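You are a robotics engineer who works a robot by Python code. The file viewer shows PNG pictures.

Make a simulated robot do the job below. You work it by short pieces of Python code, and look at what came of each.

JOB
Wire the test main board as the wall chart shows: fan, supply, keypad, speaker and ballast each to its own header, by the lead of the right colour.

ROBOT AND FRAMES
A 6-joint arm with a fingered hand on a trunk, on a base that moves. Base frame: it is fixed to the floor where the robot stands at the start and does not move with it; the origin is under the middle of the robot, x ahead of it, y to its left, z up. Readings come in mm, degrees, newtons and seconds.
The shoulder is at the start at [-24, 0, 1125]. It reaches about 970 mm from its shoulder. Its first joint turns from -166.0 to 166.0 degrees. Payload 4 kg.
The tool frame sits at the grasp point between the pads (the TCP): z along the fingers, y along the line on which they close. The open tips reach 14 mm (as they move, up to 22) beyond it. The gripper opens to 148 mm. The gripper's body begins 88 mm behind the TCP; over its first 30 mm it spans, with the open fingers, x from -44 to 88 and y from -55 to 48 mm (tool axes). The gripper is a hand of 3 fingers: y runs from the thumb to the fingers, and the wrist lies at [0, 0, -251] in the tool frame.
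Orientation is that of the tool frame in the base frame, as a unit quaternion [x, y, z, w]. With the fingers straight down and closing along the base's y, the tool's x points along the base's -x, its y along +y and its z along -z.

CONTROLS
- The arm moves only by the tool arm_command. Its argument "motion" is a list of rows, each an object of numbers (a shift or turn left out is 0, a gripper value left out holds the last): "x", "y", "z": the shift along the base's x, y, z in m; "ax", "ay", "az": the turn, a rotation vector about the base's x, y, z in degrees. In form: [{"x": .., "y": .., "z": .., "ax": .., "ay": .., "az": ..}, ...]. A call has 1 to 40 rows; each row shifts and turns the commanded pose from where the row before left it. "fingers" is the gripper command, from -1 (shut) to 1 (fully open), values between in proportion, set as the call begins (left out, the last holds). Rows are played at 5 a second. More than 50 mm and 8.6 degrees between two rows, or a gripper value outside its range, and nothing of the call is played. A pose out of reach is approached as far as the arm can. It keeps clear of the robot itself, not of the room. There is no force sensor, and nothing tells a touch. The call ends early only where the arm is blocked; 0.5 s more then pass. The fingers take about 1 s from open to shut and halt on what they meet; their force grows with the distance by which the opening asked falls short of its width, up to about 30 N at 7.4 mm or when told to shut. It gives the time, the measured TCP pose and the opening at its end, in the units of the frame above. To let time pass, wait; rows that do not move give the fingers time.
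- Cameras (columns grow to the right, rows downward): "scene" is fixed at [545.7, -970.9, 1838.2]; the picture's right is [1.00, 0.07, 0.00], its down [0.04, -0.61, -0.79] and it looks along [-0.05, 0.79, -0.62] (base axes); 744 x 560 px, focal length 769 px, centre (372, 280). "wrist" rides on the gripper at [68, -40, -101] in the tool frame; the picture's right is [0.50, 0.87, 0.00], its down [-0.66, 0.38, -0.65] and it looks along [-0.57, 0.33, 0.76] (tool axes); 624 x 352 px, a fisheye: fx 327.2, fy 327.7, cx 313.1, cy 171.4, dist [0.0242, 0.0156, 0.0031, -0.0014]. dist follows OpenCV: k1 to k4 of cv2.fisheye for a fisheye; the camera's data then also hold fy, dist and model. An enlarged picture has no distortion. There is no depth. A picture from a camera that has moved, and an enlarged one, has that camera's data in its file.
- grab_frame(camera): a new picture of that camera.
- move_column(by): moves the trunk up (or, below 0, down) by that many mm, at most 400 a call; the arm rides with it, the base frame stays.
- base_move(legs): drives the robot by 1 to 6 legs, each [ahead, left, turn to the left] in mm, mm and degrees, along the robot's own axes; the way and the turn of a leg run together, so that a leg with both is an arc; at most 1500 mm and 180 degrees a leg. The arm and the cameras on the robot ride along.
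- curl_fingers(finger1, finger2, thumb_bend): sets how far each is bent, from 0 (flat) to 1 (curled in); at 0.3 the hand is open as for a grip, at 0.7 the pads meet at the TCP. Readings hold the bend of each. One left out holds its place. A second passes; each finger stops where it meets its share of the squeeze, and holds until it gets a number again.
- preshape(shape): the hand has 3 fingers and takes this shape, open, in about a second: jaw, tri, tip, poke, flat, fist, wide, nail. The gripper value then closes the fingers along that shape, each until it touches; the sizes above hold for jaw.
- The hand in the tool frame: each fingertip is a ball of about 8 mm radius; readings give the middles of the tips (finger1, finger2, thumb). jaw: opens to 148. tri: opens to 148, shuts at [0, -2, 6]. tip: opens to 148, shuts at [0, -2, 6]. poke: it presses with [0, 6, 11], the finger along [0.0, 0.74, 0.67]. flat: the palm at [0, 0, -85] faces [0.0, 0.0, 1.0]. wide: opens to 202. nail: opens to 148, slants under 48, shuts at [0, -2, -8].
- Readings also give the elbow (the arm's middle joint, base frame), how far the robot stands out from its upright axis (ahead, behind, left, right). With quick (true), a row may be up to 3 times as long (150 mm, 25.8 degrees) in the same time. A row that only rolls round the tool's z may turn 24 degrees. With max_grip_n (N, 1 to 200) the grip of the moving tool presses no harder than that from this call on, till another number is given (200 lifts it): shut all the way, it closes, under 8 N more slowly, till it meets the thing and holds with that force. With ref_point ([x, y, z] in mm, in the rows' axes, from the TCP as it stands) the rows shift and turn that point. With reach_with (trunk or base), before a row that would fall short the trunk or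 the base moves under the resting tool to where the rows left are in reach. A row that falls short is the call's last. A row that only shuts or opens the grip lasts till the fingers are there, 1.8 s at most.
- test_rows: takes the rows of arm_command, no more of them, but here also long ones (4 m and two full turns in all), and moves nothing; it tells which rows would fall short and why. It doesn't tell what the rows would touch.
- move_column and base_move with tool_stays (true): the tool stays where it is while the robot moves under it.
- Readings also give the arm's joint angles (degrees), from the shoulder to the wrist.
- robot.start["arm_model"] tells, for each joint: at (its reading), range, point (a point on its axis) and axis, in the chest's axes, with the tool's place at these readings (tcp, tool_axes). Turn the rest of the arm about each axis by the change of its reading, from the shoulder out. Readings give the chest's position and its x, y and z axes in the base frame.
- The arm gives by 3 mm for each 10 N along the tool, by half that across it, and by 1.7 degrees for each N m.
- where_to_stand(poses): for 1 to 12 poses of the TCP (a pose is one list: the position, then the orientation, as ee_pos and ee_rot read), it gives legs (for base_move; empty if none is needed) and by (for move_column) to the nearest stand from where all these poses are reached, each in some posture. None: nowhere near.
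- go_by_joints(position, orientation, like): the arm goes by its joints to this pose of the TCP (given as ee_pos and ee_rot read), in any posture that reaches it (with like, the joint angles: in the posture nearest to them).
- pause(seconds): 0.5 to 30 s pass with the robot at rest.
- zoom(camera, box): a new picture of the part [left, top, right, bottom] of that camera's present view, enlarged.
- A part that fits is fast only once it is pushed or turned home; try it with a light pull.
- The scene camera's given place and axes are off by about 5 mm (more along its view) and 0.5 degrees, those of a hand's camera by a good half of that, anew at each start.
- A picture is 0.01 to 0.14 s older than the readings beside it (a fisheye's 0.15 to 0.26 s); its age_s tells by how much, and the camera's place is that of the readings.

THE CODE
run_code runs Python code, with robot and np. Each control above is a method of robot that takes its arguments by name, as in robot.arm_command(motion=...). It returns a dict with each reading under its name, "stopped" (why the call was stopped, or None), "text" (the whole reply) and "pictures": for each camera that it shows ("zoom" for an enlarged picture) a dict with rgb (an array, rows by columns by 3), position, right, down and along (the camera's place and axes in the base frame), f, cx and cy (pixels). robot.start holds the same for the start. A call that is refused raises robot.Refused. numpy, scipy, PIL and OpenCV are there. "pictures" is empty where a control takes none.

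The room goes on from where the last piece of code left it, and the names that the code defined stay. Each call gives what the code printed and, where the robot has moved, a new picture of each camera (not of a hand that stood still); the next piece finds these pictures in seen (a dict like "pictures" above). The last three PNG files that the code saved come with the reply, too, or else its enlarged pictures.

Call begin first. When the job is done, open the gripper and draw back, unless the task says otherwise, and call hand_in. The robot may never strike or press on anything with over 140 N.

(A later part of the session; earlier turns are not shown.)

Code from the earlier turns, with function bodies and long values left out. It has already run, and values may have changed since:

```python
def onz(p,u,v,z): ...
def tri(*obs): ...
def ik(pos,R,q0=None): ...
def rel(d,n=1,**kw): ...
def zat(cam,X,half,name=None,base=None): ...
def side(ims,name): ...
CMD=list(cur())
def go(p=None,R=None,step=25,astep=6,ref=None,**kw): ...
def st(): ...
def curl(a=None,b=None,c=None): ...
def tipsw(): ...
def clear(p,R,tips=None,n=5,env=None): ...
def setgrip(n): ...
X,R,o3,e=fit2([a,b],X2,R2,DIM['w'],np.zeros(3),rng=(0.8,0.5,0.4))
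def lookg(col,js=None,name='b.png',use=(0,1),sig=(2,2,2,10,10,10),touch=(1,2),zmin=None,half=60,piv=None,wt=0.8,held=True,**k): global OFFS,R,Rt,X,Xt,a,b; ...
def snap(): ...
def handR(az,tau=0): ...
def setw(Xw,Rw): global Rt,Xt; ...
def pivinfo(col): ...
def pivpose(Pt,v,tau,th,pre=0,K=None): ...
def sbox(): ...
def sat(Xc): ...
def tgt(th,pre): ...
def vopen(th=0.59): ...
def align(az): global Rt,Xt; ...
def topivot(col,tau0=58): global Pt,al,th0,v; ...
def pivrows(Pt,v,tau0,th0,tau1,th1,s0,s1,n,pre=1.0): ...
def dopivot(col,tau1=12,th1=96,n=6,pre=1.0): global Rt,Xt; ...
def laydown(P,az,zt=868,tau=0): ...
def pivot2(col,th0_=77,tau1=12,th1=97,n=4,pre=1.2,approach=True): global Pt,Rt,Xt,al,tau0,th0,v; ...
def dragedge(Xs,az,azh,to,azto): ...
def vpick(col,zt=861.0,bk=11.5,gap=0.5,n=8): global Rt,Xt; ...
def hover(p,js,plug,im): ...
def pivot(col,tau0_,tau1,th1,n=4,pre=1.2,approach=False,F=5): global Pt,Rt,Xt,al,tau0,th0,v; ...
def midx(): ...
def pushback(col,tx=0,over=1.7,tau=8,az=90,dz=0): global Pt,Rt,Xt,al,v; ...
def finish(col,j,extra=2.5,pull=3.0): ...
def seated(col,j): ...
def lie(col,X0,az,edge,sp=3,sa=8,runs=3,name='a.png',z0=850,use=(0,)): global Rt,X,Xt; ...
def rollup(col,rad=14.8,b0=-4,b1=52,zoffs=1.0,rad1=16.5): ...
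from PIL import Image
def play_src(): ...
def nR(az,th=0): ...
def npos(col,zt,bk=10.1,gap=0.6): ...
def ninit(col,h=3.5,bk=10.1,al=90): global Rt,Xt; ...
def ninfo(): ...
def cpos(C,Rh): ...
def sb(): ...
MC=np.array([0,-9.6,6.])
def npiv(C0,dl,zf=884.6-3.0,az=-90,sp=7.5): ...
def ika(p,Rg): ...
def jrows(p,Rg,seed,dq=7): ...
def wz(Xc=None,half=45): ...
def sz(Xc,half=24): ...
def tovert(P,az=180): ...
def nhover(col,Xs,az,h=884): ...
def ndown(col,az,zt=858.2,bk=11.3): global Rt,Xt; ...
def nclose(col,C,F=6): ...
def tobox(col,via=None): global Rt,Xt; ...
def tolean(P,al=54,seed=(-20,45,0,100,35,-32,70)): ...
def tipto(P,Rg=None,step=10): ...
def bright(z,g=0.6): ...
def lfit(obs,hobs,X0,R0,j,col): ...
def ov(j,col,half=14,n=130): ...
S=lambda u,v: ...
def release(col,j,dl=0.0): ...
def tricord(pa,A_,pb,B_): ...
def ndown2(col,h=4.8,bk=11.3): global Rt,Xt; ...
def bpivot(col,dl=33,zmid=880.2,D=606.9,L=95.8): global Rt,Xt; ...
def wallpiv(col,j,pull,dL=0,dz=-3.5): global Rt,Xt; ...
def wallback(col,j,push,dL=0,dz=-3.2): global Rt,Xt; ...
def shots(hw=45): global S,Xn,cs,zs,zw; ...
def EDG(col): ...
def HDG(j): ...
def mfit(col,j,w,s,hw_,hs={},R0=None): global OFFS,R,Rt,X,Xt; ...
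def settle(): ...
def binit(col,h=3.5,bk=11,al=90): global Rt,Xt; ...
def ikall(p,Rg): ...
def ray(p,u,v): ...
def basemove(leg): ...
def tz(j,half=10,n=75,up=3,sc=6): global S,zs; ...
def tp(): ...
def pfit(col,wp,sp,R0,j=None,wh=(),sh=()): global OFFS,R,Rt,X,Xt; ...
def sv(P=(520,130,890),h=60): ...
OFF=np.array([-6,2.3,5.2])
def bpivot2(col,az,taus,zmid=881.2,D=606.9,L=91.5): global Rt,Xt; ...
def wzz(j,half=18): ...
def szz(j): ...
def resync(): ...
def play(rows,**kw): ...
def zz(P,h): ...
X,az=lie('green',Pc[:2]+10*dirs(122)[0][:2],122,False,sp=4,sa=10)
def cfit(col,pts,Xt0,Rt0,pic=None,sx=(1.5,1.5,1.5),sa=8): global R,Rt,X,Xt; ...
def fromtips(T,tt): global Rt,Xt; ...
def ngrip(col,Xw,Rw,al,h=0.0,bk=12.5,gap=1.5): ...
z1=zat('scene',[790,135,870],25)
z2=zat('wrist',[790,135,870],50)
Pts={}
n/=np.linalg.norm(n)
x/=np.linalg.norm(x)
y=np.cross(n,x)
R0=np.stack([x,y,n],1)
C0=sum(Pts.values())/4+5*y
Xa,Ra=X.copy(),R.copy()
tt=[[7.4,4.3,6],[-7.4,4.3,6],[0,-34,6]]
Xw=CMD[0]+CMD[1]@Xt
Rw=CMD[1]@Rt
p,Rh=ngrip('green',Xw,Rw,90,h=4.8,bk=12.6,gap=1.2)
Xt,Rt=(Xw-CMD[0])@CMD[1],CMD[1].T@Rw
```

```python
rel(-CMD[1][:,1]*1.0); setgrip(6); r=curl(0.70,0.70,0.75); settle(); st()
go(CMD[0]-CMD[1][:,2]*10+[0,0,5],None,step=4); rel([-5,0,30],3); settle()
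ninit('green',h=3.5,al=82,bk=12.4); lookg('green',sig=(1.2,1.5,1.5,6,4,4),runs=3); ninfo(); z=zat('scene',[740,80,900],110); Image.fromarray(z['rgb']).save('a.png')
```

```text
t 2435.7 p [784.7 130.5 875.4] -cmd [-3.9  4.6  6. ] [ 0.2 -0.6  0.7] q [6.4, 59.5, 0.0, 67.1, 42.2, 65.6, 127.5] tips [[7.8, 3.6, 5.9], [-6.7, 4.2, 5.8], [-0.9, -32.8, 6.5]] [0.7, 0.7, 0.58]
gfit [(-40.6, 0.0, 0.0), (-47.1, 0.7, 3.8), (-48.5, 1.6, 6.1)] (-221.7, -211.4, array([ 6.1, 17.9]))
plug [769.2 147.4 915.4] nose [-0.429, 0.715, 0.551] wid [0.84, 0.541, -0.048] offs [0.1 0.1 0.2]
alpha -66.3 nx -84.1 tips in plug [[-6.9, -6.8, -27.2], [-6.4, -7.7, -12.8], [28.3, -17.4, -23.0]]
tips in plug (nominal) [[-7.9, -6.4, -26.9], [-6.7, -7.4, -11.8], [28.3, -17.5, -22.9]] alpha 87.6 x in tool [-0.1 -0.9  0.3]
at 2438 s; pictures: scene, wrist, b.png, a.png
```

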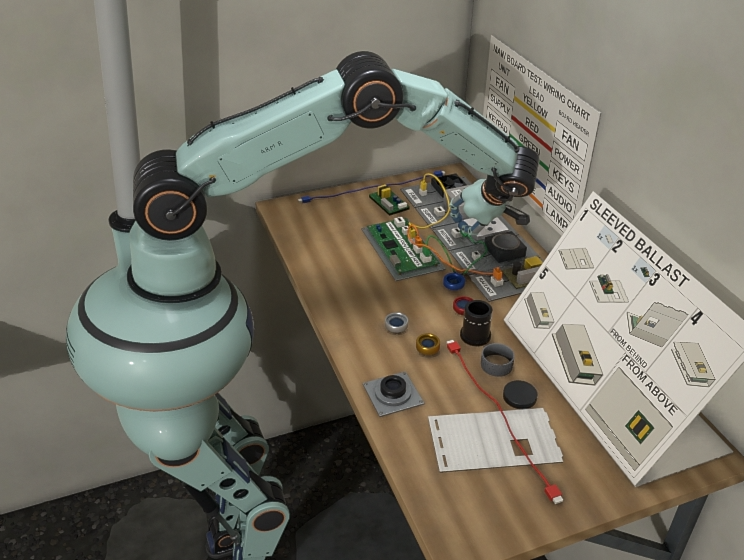

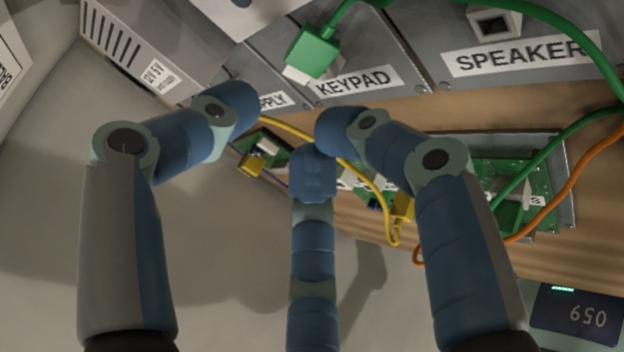

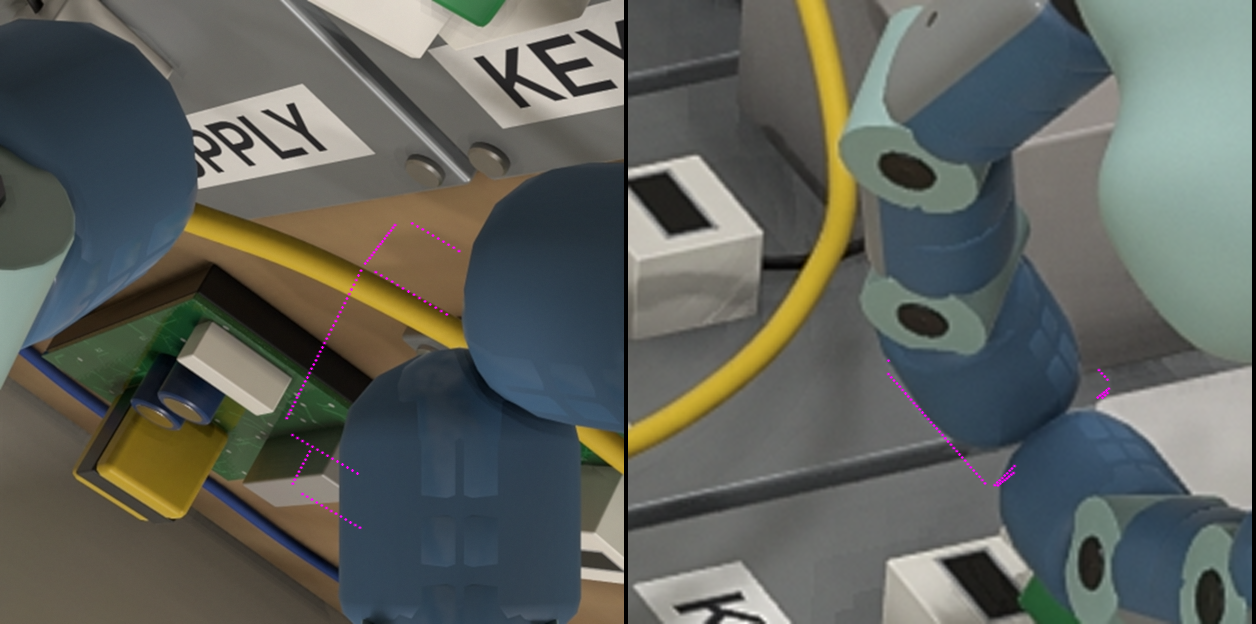

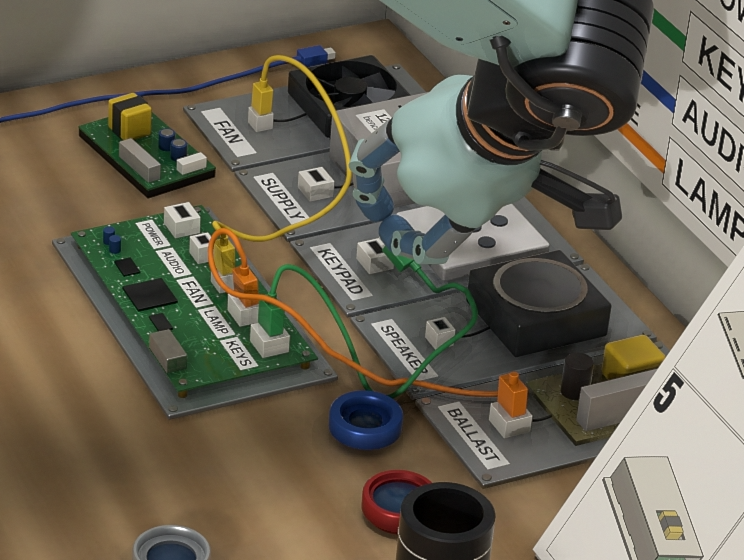

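```python
curl(0.66,0.66,0.55); curl(0.70,0.70,0.55)
setw(Xa,Ra); lookg('green',sig=(1.0,1.0,1.0,2,2,2),runs=2,held=False,name='c.png'); Xw=CMD[0]+CMD[1]@Xt; Rw=CMD[1]@Rt
p,Rh=ngrip('green',X,R,92,h=5.0,bk=12.4,gap=1.0); print(clear(p,Rh,tips=[[7.4,4.3,6],[-7.4,4.3,6],[0,-32,6]],n=4))
```

```text
gfit [(174.4, 0.0, 0.0), (163.6, 0.6, 3.7)] (82.6, 68.7, array([118.8,  37.2]))
plug [792.6 149.9 874.8] nose [-0.329, 0.815, 0.477] wid [0.944, 0.301, 0.137] offs [ 0.2 -0.1  0.1]
alpha 7.4 nx -81.1 tips in plug [[-19.2, -40.7, -3.9], [-20.6, -43.3, 12.9], [19.8, -42.7, 5.6]]
[('f2.0', 'skeypad', 0.9), ('f3.0', 'keypad', 2.8), ('f1.0', 'plates', 5.8), ('f1.1', 'plates', 6.5)]
at 2441 s; pictures: scene, wrist, c.png
```

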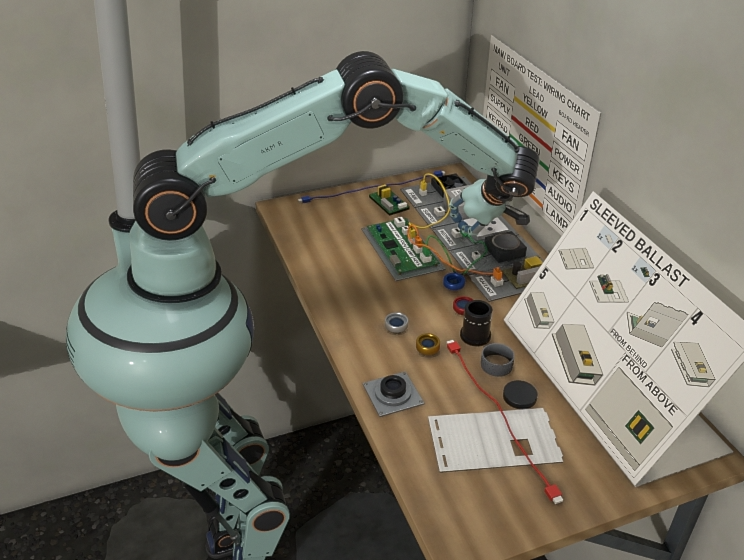

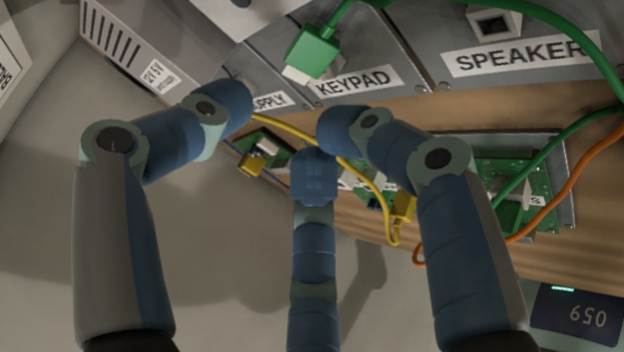

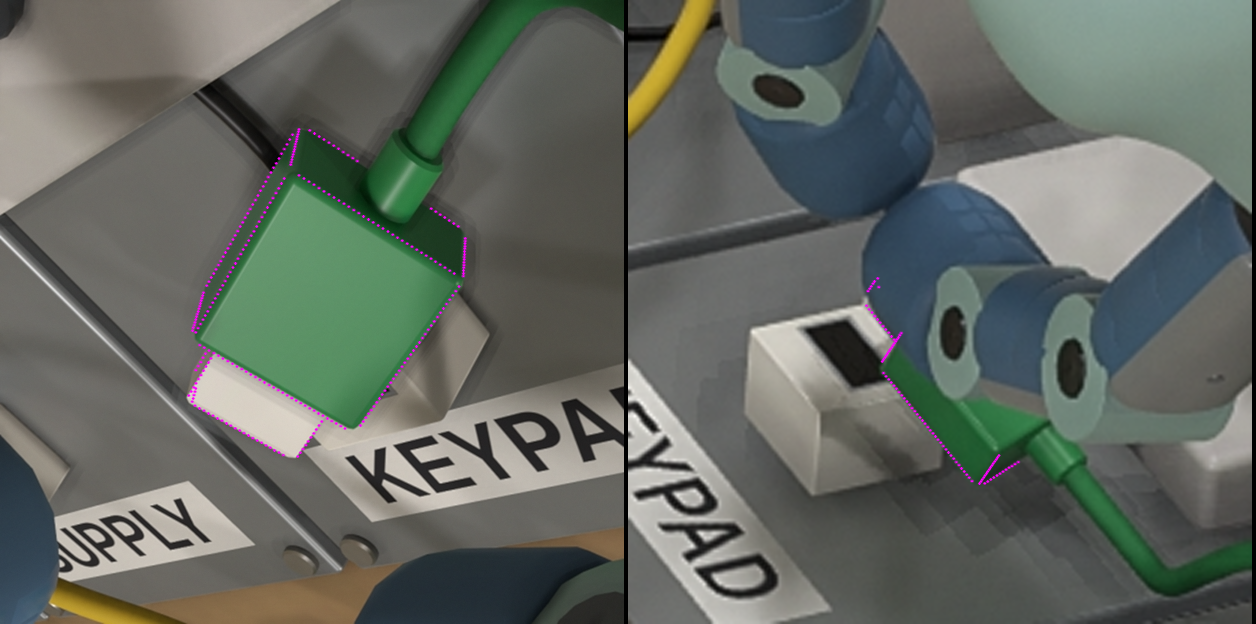

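```python
p,Rh=ngrip('green',Xw,Rw,92,h=5.0,bk=12.4,gap=1.0); curl(None,None,0.56)
go(p-22*Rh[:,2],Rh,step=6,astep=4); go(p-8*Rh[:,2],Rh,step=4); go(p,Rh,step=3); settle(); Xt,Rt=(Xw-CMD[0])@CMD[1],CMD[1].T@Rw; ims=[wz()]
rel(-CMD[1][:,1]*0.8); setgrip(6); r=curl(0.70,0.70,0.75); print(r['fingertips'],r['bend'])
if r['fingertips'][2][1]<-30.5: r=curl(0.70,0.70,0.75); print(r['fingertips'],r['bend'])
settle(); ims+=[wz()]; side(ims,'a.png'); st(); lookg('green',sig=(1.2,1.2,1.2,4,4,4),runs=2); ninfo()
```

```text
[[6.9, 3.8, 5.8], [-8.6, 5.2, 6.3], [0.2, -32.7, 9.5]] [0.7, 0.69, 0.6]
[[6.9, 3.8, 5.8], [-8.6, 5.2, 6.3], [0.0, -31.4, 8.9]] [0.7, 0.69, 0.61]
t 2449.0 p [785.4 130.1 878.1] -cmd [-4.   4.4  5.5] [ 0.1 -0.7  0.9] q [3.2, 54.0, 0.0, 73.5, 34.9, 55.3, 134.3] tips [[6.9, 3.8, 5.8], [-8.6, 5.2, 6.3], [0.0, -31.4, 8.9]] [0.7, 0.69, 0.61]
gfit [(310.7, 0.0, 0.0), (304.8, 0.9, 5.0)] (697.0, 685.8, array([65.4, 40.8]))
plug [794.8 150.5 875.2] nose [-0.28, 0.748, 0.601] wid [0.957, 0.262, 0.12] offs [ 0.2 -0.4 -0.3]
alpha 164.8 nx -79.4 tips in plug [[-17.6, -9.8, -18.4], [-19.7, -6.5, -3.3], [17.2, -5.2, -10.5]]
tips in plug (nominal) [[-18.5, -9.7, -19.1], [-19.2, -7.0, -4.2], [17.2, -7.5, -10.0]] alpha 100.2 x in tool [ 0.1 -1.  -0. ]
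at 2449 s; pictures: scene, wrist, a.png, b.png
```

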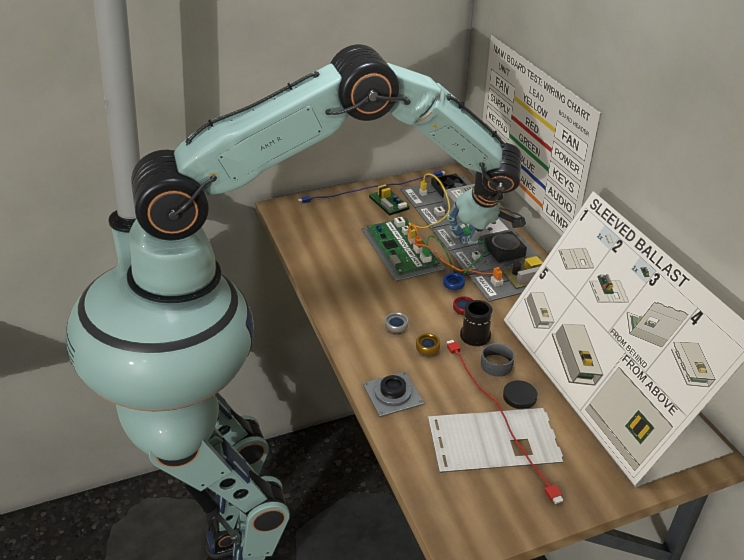

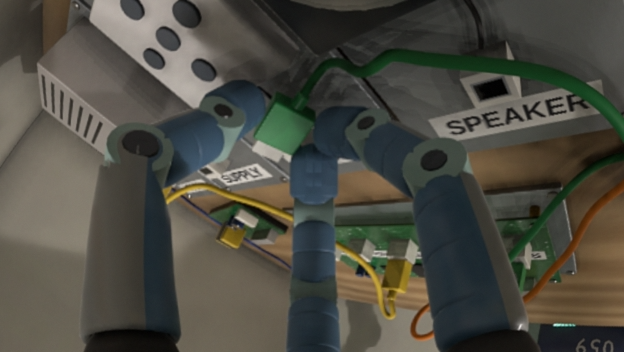

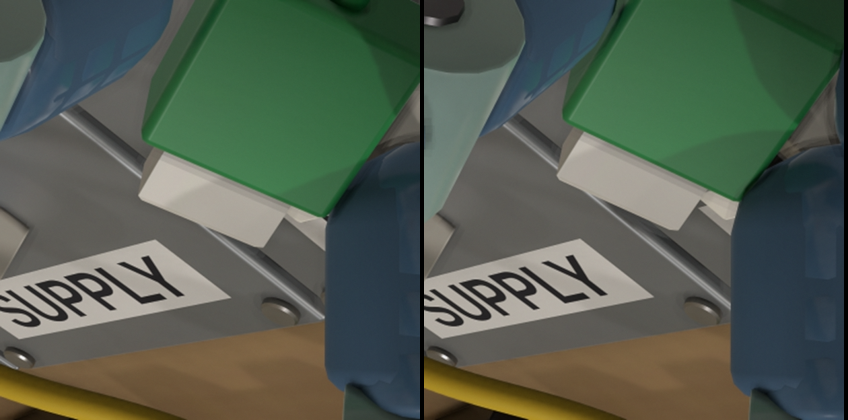

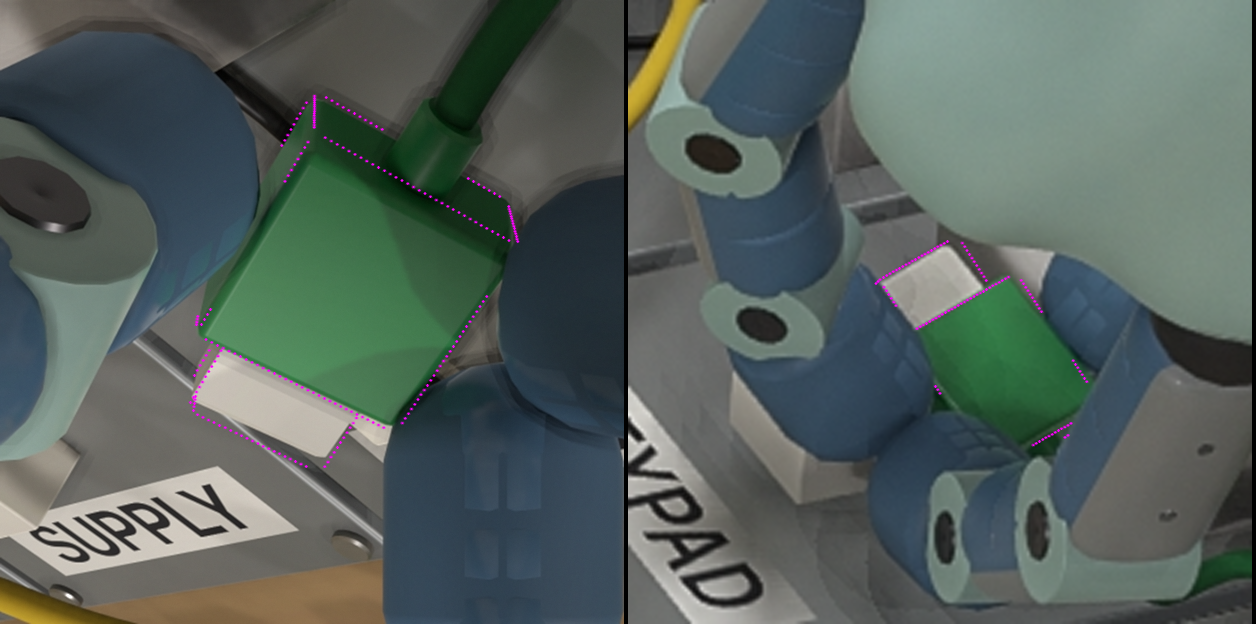

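```python
ims=[snap()]; go(CMD[0]-CMD[1][:,2]*7+[0,0,1],None,step=2); settle(); ims+=[snap()]; st(); side(ims,'a.png'); shots()
```

```text
t 2450.8 p [784.7 128.1 882.5] -cmd [-4.7  5.6  2.7] [-0.1 -0.1  0.8] q [3.3, 53.8, 0.0, 73.1, 34.2, 56.2, 135.1] tips [[7.7, 3.3, 6.2], [-6.7, 4.1, 5.5], [-0.3, -28.9, 10.7]] [0.7, 0.7, 0.64]
at 2451 s; pictures: scene, wrist, a.png, b.png
```

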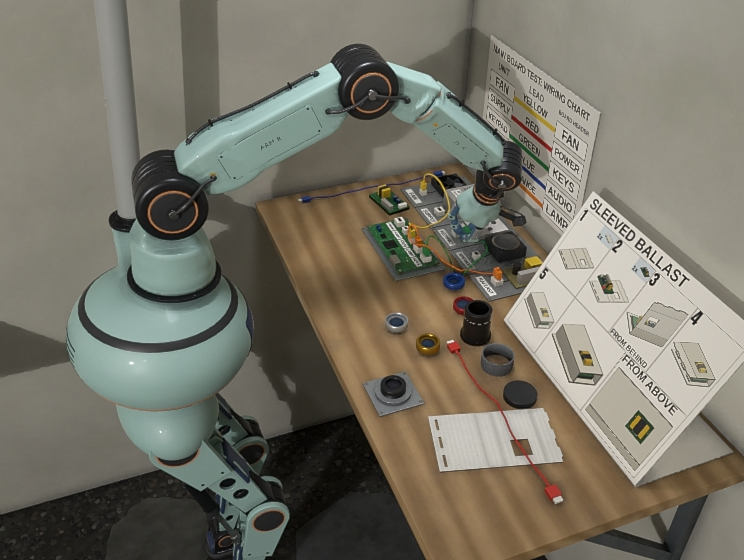

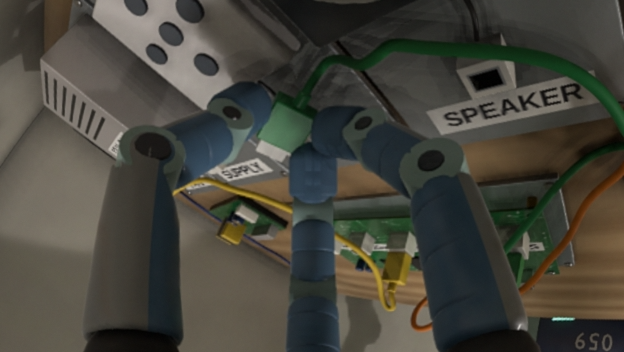

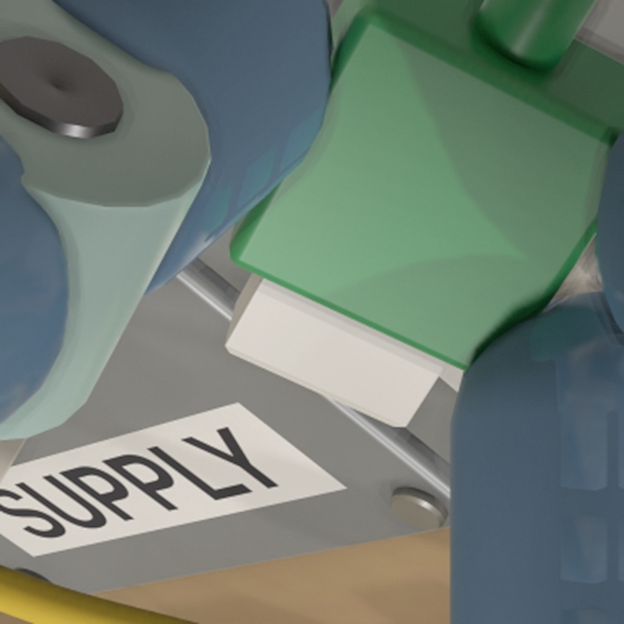

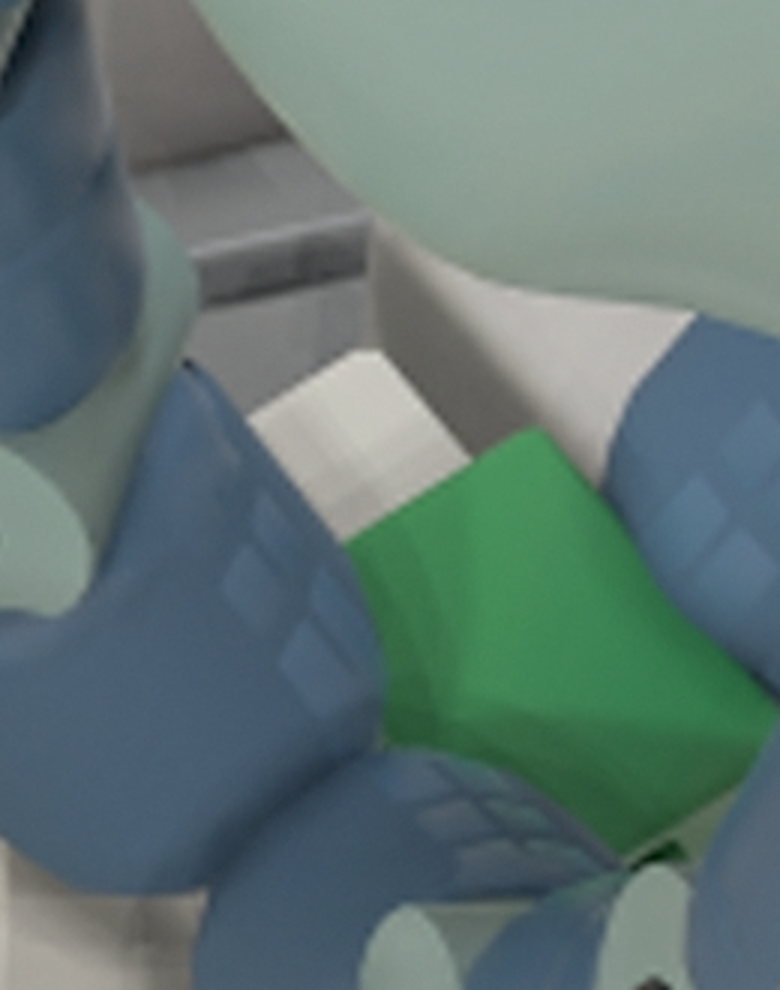

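```python
rel([-3,0,12],4); settle(); ninit('green',h=6,al=92,bk=11.5); shots(); lookg('green',sig=(1.2,1.5,1.5,3,3,3),runs=2,name='c.png'); ninfo(); st()
```

```text
gfit [(140.8, 0.0, 0.0), (139.9, 0.5, 1.3)] (232.4, 228.4, array([47.5, 25.4]))
plug [789.5 147.3 891.9] nose [-0.305, 0.724, 0.619] wid [0.945, 0.31, 0.103] offs [ 0.3 -0.4 -0.3]
alpha 175.9 nx -78.2 tips in plug [[-16.8, -9.4, -17.7], [-17.8, -7.1, -3.5], [15.4, -4.2, -10.3]]
tips in plug (nominal) [[-18.2, -9.5, -17.6], [-18.4, -6.4, -2.7], [15.3, -8.4, -9.7]] alpha 101.8 x in tool [ 0. -1.  0.]
t 2452.4 p [781.8 128.3 896.7] -cmd [-4.7  5.9  4.9] [-0.1 -0.1  0.8] q [3.3, 52.1, 0.0, 74.3, 34.0, 56.6, 135.4] tips [[7.7, 3.3, 6.2], [-6.7, 4.1, 5.5], [-0.3, -28.9, 10.7]] [0.7, 0.7, 0.64]
at 2452 s; pictures: scene, wrist, a.png, b.png, c.png
```

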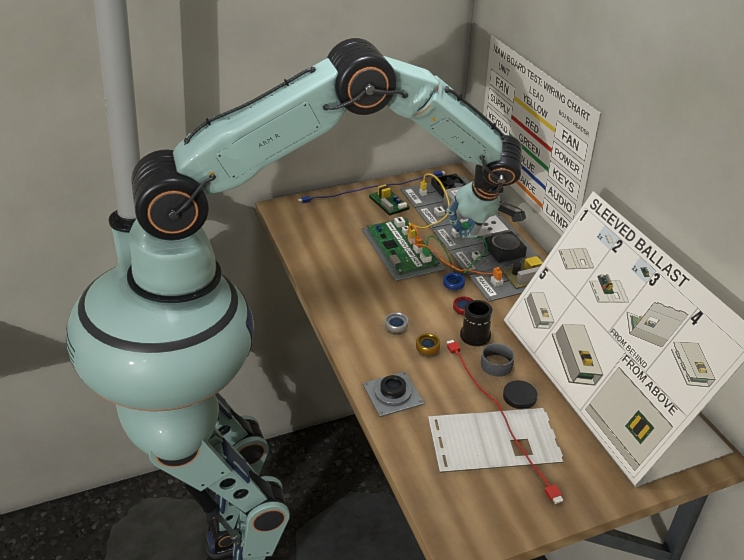

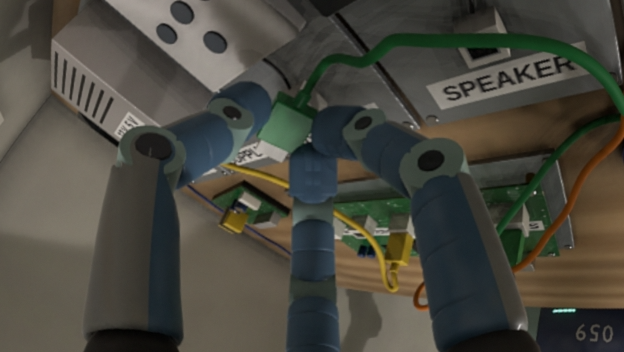

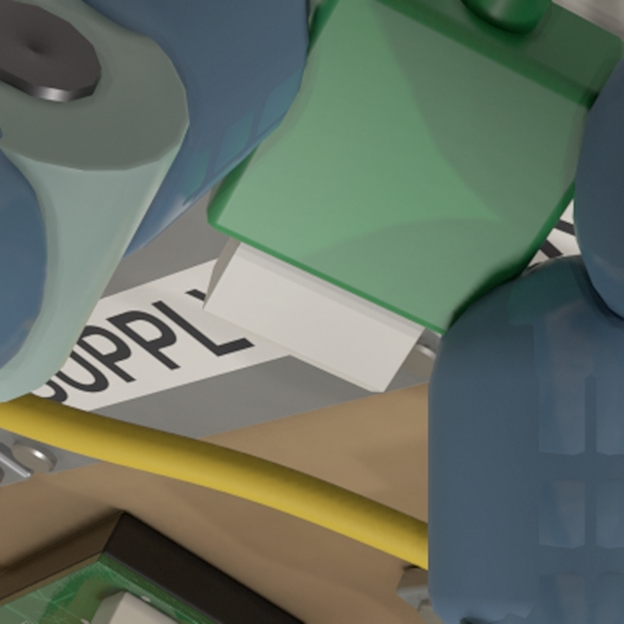

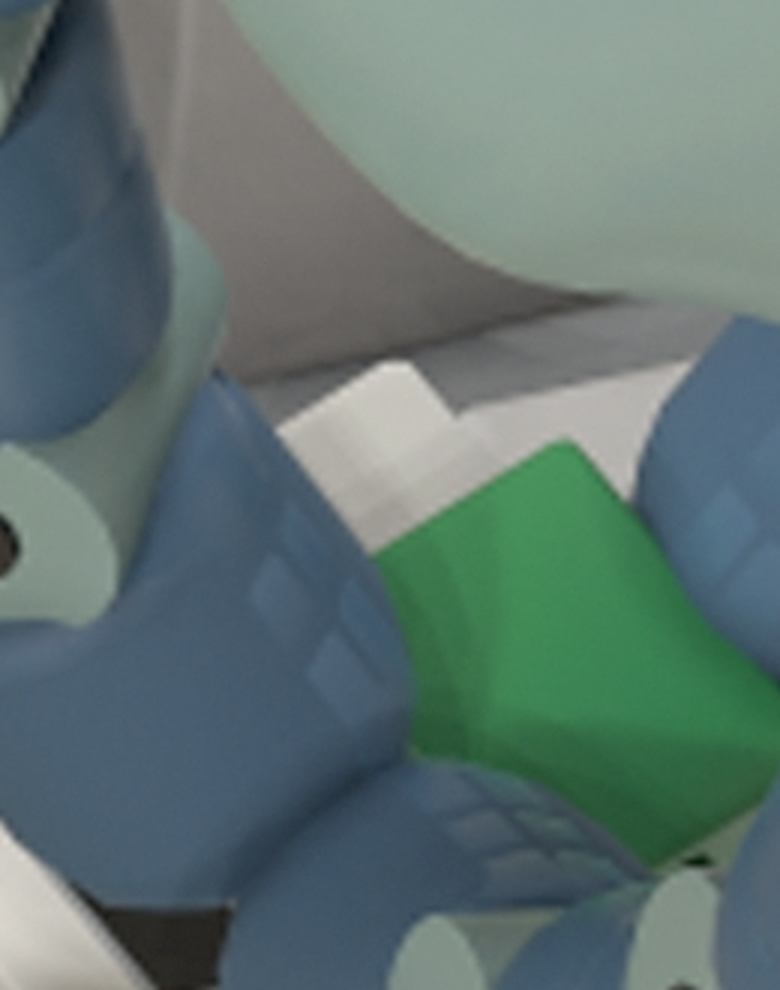

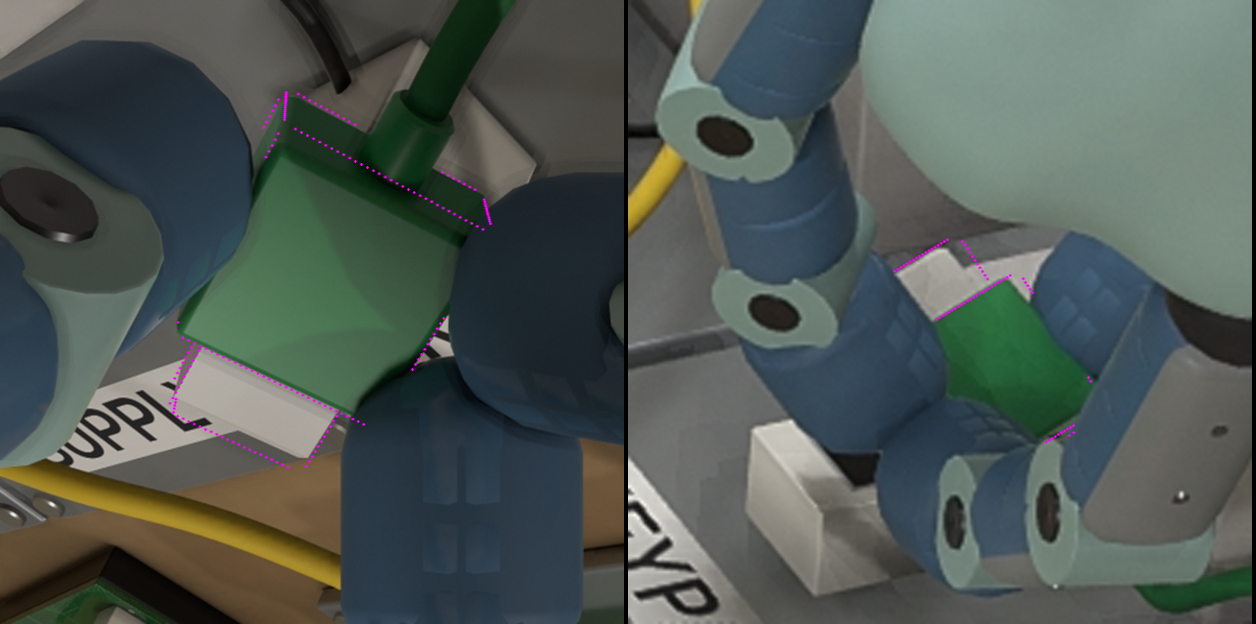

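```python
ninit('green',h=6.5,al=90,bk=11); Rg=handR(114,-2); mc=np.array([0,-12.1,6.]); P=np.array([766,112,862.4])
print(clear(P-Rg@mc,Rg,n=4),ik(P-Rg@mc,Rg))
go(P+[4,10,30]-OFF,Rg,ref=mc,step=5,astep=4); go(P+[0,0,6]-OFF,Rg,ref=mc,step=5); go(P-OFF,Rg,ref=mc,step=2); settle(); st(); print(tipsw()[:,2])
ninit('green',h=4.5,al=88,bk=11); lookg('green',sig=(1.2,1.5,1.5,3,3,3),runs=2); ninfo(); z=zat('scene',[750,90,880],80); Image.fromarray(z['rgb']).save('a.png')
```

```text
[('f3.0', 'plates', -3.8), ('f3.0', 'table', -0.8), ('f1.0', 'plates', 0.4), ('f2.0', 'plates', 1.6)] (array([ -5. ,  48.2,   0. ,  82.6,   2. ,  44.2, 159.2]), np.True_)
t 2457.2 p [755.3 109.8 872.1] -cmd [-5.8  5.2  8.9] [ 0.1 -0.7  0.7] q [-5.3, 47.8, 0.0, 82.7, 2.0, 43.9, 158.6] tips [[8.0, 5.1, 5.9], [-7.5, 4.0, 6.6], [-0.5, -27.1, 10.6]] [0.69, 0.7, 0.64]
[865.9 865.7 861.8]
gfit [(161.3, 0.0, 0.0), (160.6, 0.1, 0.2)] (339.0, 325.5, array([59. ,  6.1]))
plug [761.1 126.5 856.3] nose [-0.432, 0.9, 0.058] wid [0.9, 0.434, -0.039] offs [0.  0.  0.1]
alpha -153.0 nx -88.2 tips in plug [[-17.7, -10.3, -20.2], [-16.3, -9.2, -4.7], [14.9, -7.1, -12.3]]
tips in plug (nominal) [[-17.3, -10.2, -19.8], [-17.0, -9.8, -4.6], [14.6, -11.2, -12.7]] alpha 91.6 x in tool [-0.  -1.   0.1]
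at 2457 s; pictures: scene, wrist, b.png, a.png
```

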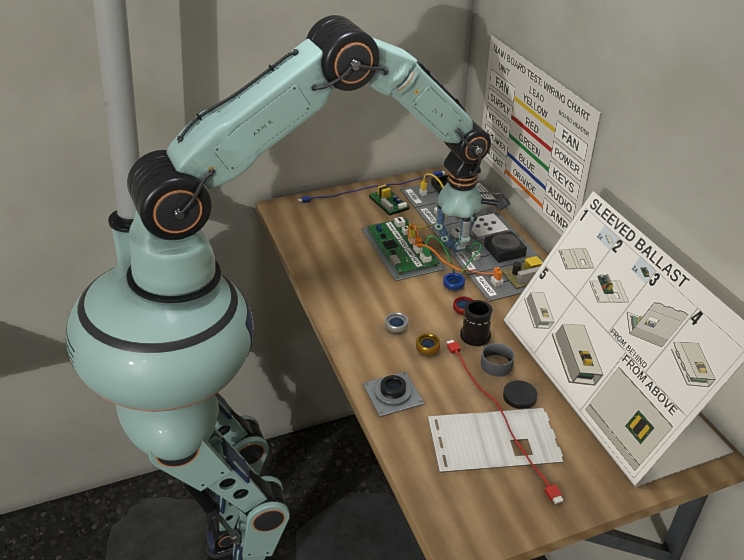

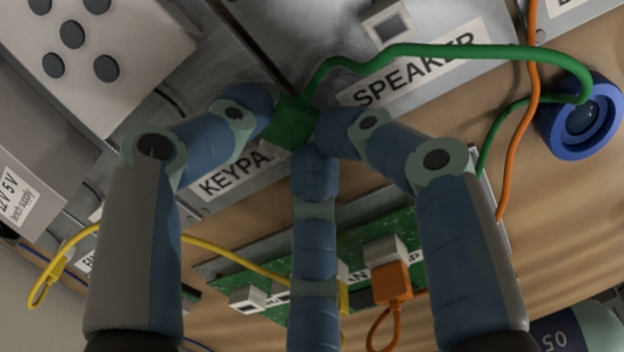

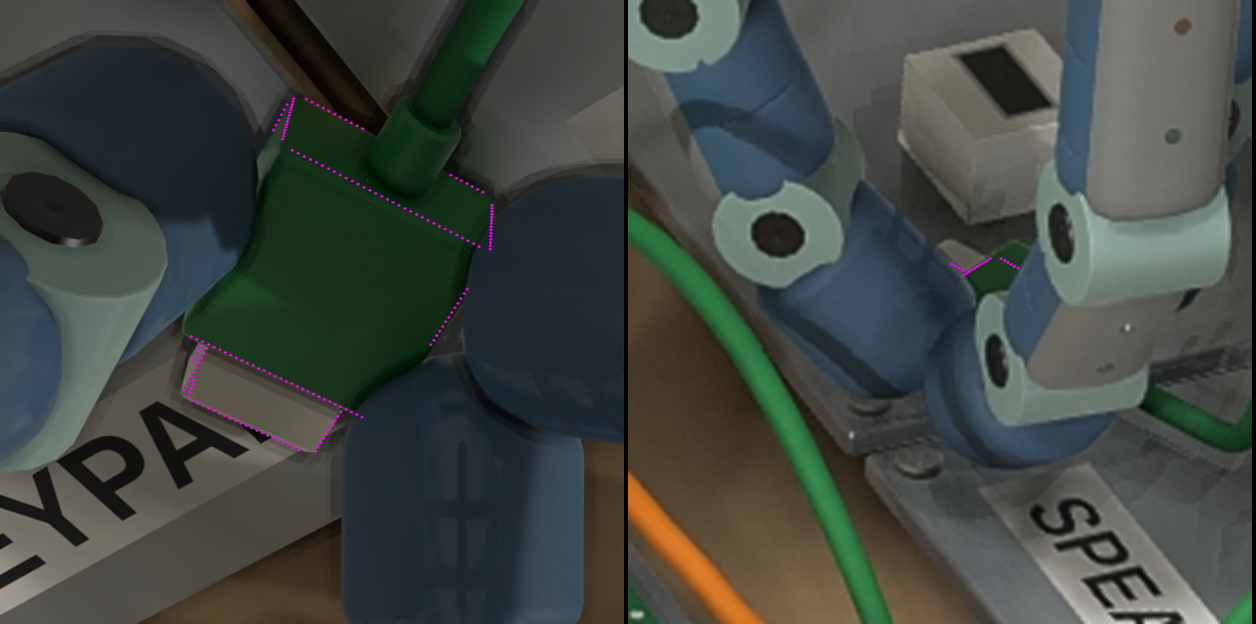

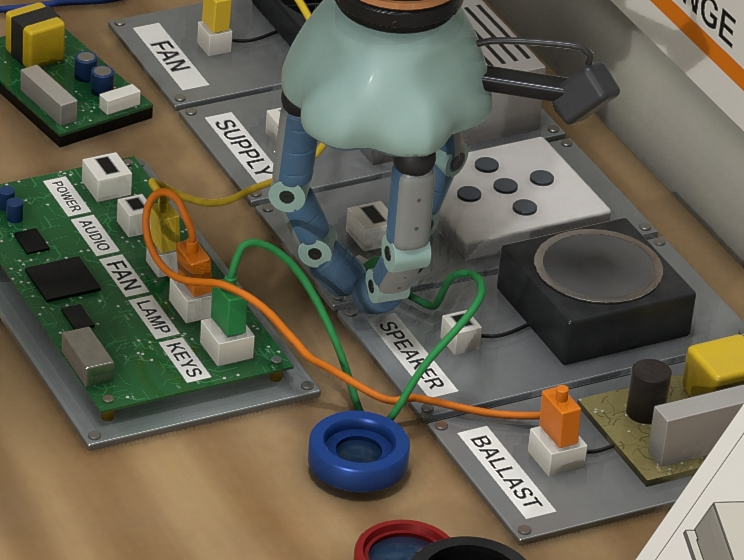

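```python
rel([0,0,3.2],2); r=curl(0.69,0.69,0.57); print(r['fingertips']); settle(); print(tipsw()[:,2])
ninit('green',h=7.5,al=90,bk=12); lookg('green',sig=(1.5,0.8,2,3,4,3),runs=3,held=False); ninfo()
z=zat('scene',[750,90,880],80); print('blue ring',onz(z,359,443,866))
```

```text
[[9.1, 5.3, 6.3], [-7.5, 4.0, 6.6], [-0.5, -38.0, 8.9]]
[864.8 865.  862.6]
gfit [(245.3, 0.0, 0.0), (244.1, 0.1, 0.4), (242.5, 0.1, 0.5)] (427.5, 411.3, array([106.4,  16.8]))
plug [764.3 128.1 860. ] nose [-0.465, 0.872, 0.15] wid [0.881, 0.473, -0.019] offs [ 0.2 -0.4 -0.3]
alpha -154.6 nx -82.5 tips in plug [[-21.6, -7.3, -19.4], [-19.3, -5.1, -3.0], [22.2, -4.9, -12.6]]
tips in plug (nominal) [[-21.0, -7.5, -17.9], [-20.1, -5.7, -2.8], [22.1, -7.4, -12.8]] alpha 96.8 x in tool [-0.1 -1.   0. ]
blue ring [698.1  -4.5 866. ]
at 2460 s; pictures: scene, wrist, b.png
```

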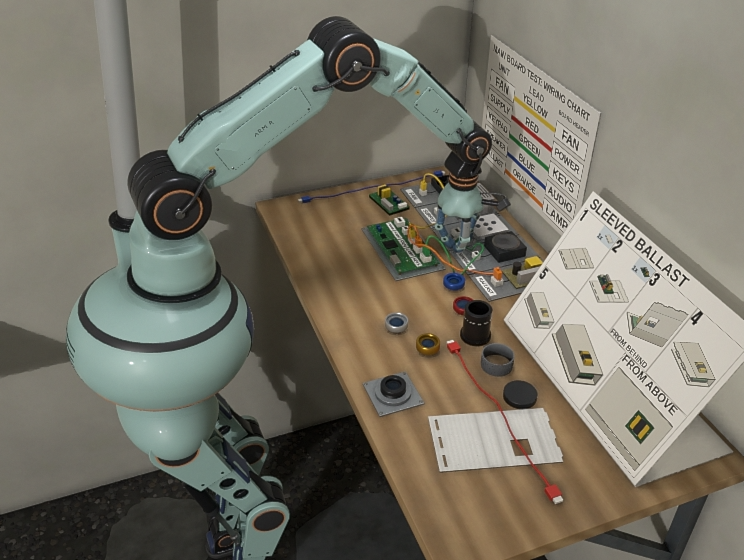

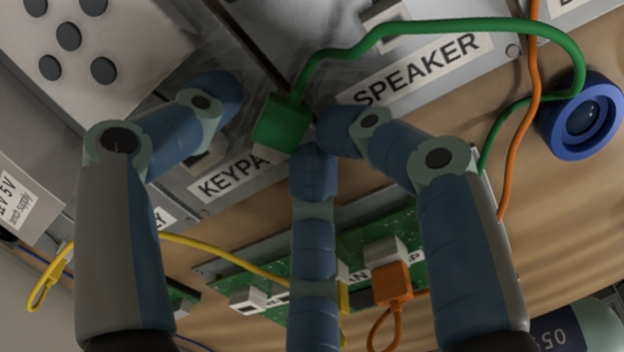

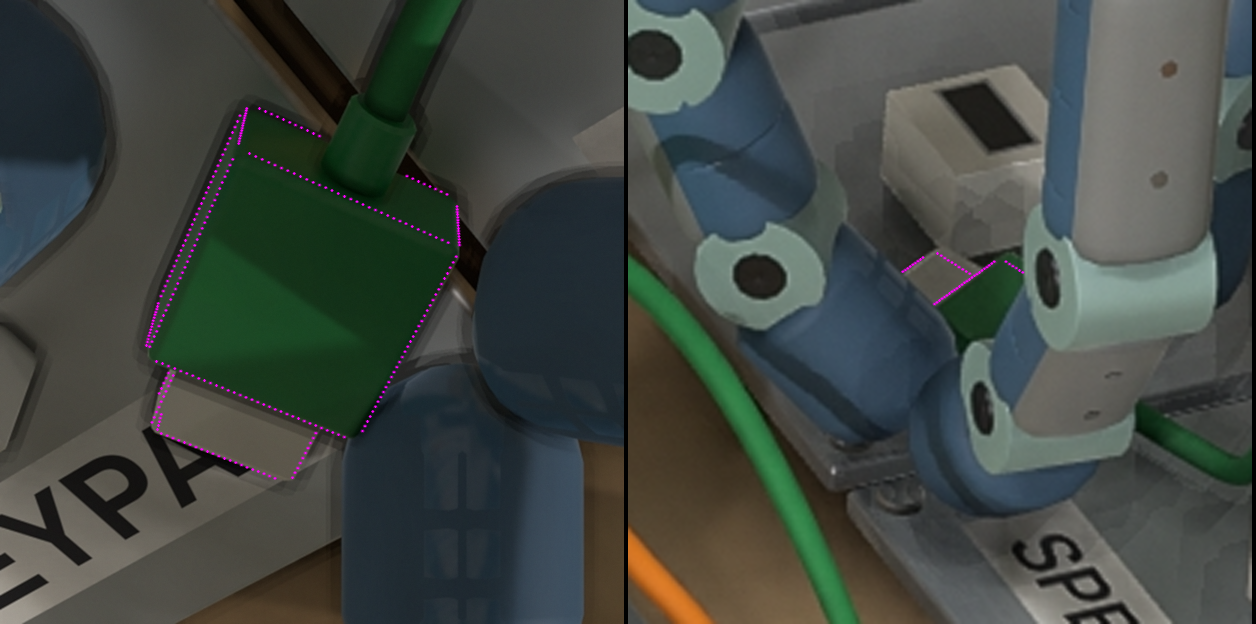

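```python
r=curl(0.66,0.66,0.50); r=curl(0.70,0.70,0.565); print(r['fingertips'])
lookg('green',sig=(1.2,0.5,1.5,2,3,2),runs=2,held=False,name='c.png'); Xw=CMD[0]+CMD[1]@Xt; Rw=CMD[1]@Rt; az=np.degrees(np.arctan2(Rw[1,2],Rw[0,2])); print(az)
Rg=handR(az,0); m=np.array([0,4.3-8.5-9.6-1.0,6]); C=Xw-12.4*nR(az,0)[:,2]; C[2]=(CMD[0]+CMD[1]@m)[2]-(tipsw()[:2,2].mean()-862.5)
go(C,Rg,ref=m,step=2,astep=2); settle(); print(tipsw()[:,2])
rel(-CMD[1][:,1]*0.8); setgrip(6); r=curl(0.70,0.70,0.75); settle(); st()
ninit('green',h=4.5,al=90,bk=12.3); lookg('green',sig=(1.2,1,1.5,3,3,3),runs=2); ninfo()
```

```text
[[8.4, 3.9, 5.9], [-6.8, 4.1, 5.7], [-0.1, -34.5, 6.8]]
gfit [(235.2, 0.0, 0.0), (235.0, 0.1, 0.4)] (428.9, 412.5, array([91.6, 21.4]))
plug [764.7 127.9 860.5] nose [-0.468, 0.872, 0.144] wid [0.879, 0.476, -0.022] offs [ 0.5 -0.3 -0.1]
alpha -151.6 nx -82.7 tips in plug [[-20.6, -6.5, -18.7], [-19.9, -5.0, -3.6], [18.2, -5.8, -12.7]]
117.47709184491929
[862.6 863.4 862. ]
t 2467.2 p [759.9 109.5 870.4] -cmd [-3.4  4.7  6.4] [ 0.2 -0.1  0.4] q [-5.9, 48.3, 0.0, 82.0, -0.5, 44.0, 157.9] tips [[7.5, 3.8, 6.4], [-7.3, 4.3, 5.8], [-0.3, -29.0, 7.6]] [0.7, 0.69, 0.6]
gfit [(219.2, 0.0, 0.0), (217.7, 0.1, 0.5)] (454.0, 446.8, array([64.3, 21.5]))
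plug [765.7 128.4 861.5] nose [-0.468, 0.869, 0.157] wid [0.878, 0.477, -0.023] offs [ 0.2 -0.4 -0.4]
alpha -177.9 nx -81.1 tips in plug [[-17.8, -5.2, -20.2], [-18.1, -3.5, -5.5], [15.1, -3.7, -12.9]]
tips in plug (nominal) [[-18.7, -5.6, -20.3], [-18.5, -3.3, -5.3], [15.1, -4.9, -13.0]] alpha 98.9 x in tool [-0. -1.  0.]
at 2467 s; pictures: scene, wrist, c.png, b.png
```

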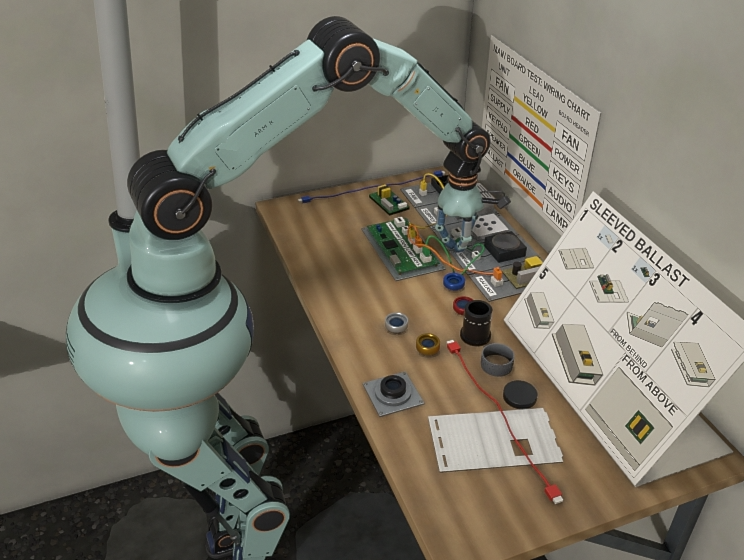

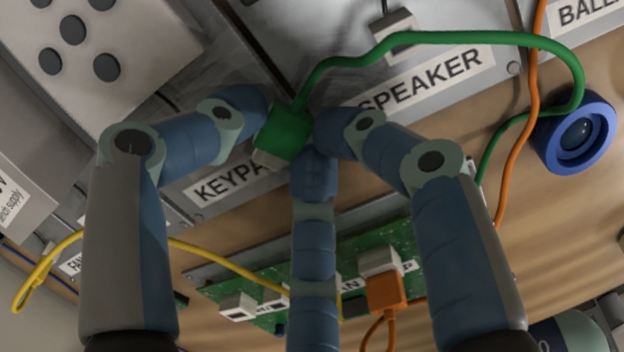

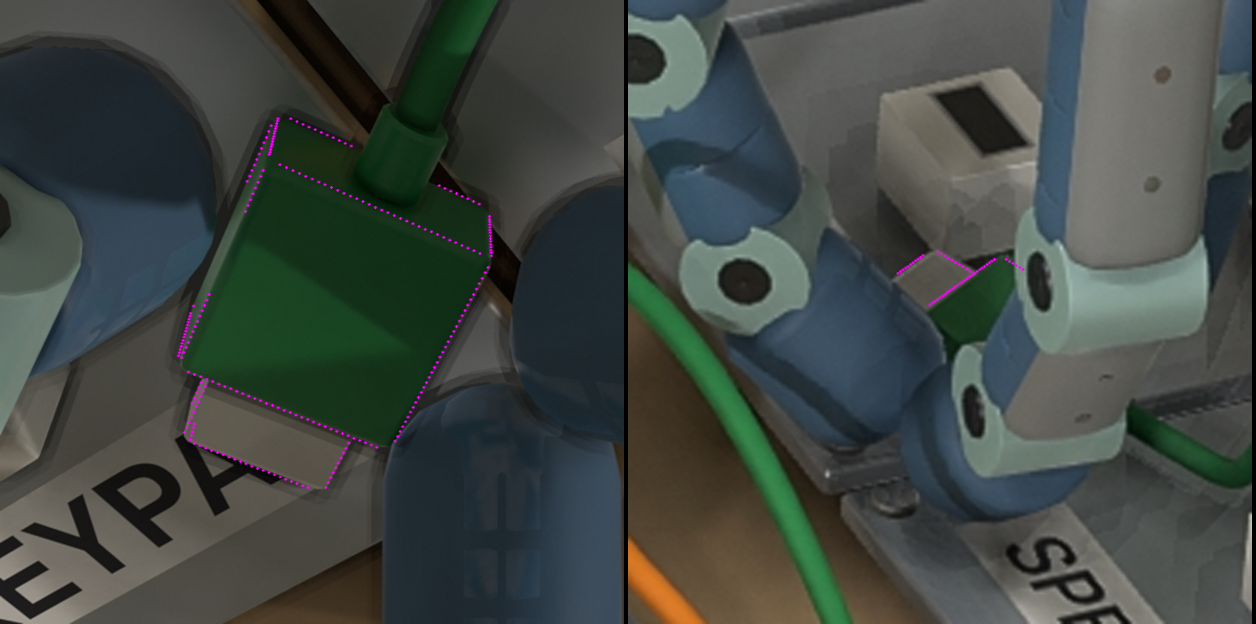

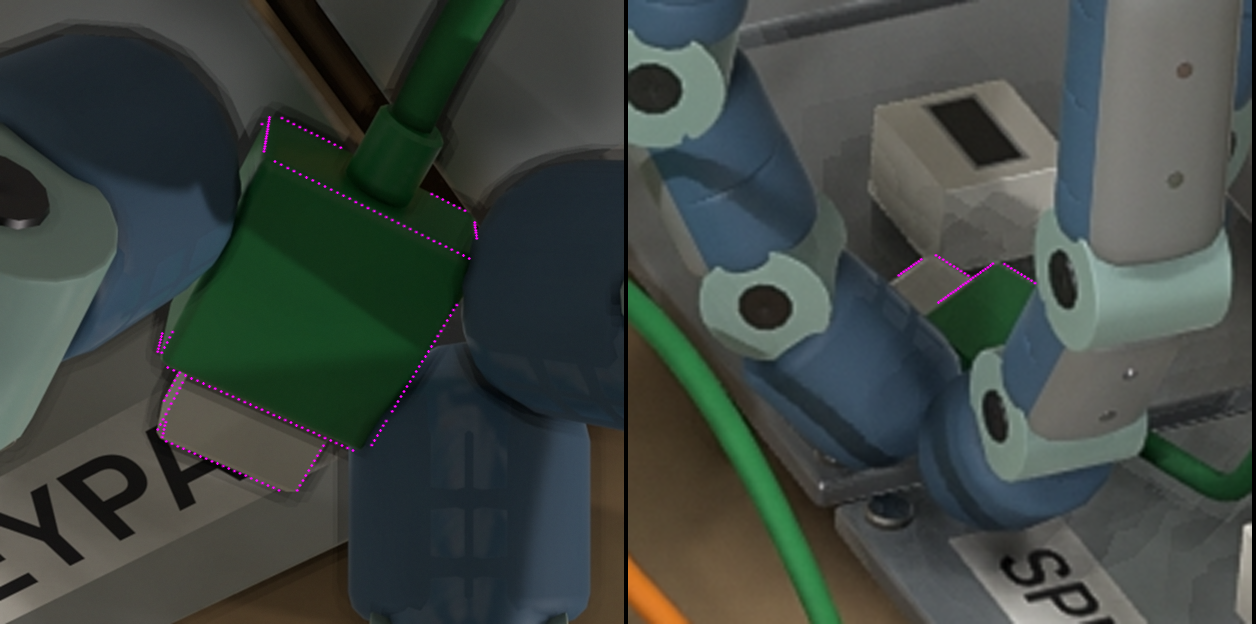

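```python
rel([0,0,8],2); rel([0,0,30],3); Cc=Xt-10.1*Rt[:,2]
for P,a_,t_ in (([750,85,955],117,-5),([700,60,965],112,-10),([640,70,945],105,-12),([607,92,905],98,-12),([607,92,893],98,-12)):
    go(np.array(P)-OFF,handR(a_,t_),ref=Cc,step=12,astep=5)
settle(); st(); lookg('green',sig=(1.2,1.5,2,4,4,4),runs=2); ninfo(); z=zat('scene',[660,50,880],110); Image.fromarray(z['rgb']).save('a.png')
```

```text
t 2476.2 p [596.2  88.3 901.8] -cmd [-4.   6.1  4.5] [-0.   0.   0.7] q [1.7, 29.0, 0.0, 118.7, 23.6, 31.1, 148.5] tips [[7.0, 5.2, 6.1], [-7.3, 4.3, 5.8], [0.4, -27.6, 7.7]] [0.69, 0.7, 0.61]
gfit [(135.5, 0.0, 0.0), (134.6, 1.6, 4.6)] (328.8, 308.2, array([39.7,  4.6]))
plug [608.3 100.9 900.1] nose [-0.08, 0.854, 0.514] wid [0.993, 0.114, -0.036] offs [-0.2 -0.  -0.2]
alpha 171.2 nx -70.7 tips in plug [[-18.8, -4.0, -18.4], [-18.6, 0.4, -4.7], [13.7, -0.7, -11.0]]
tips in plug (nominal) [[-18.3, -4.3, -18.9], [-19.0, 0.7, -4.5], [13.6, -1.7, -10.2]] alpha 109.0 x in tool [ 0. -1.  0.]
at 2476 s; pictures: scene, wrist, b.png, a.png
```

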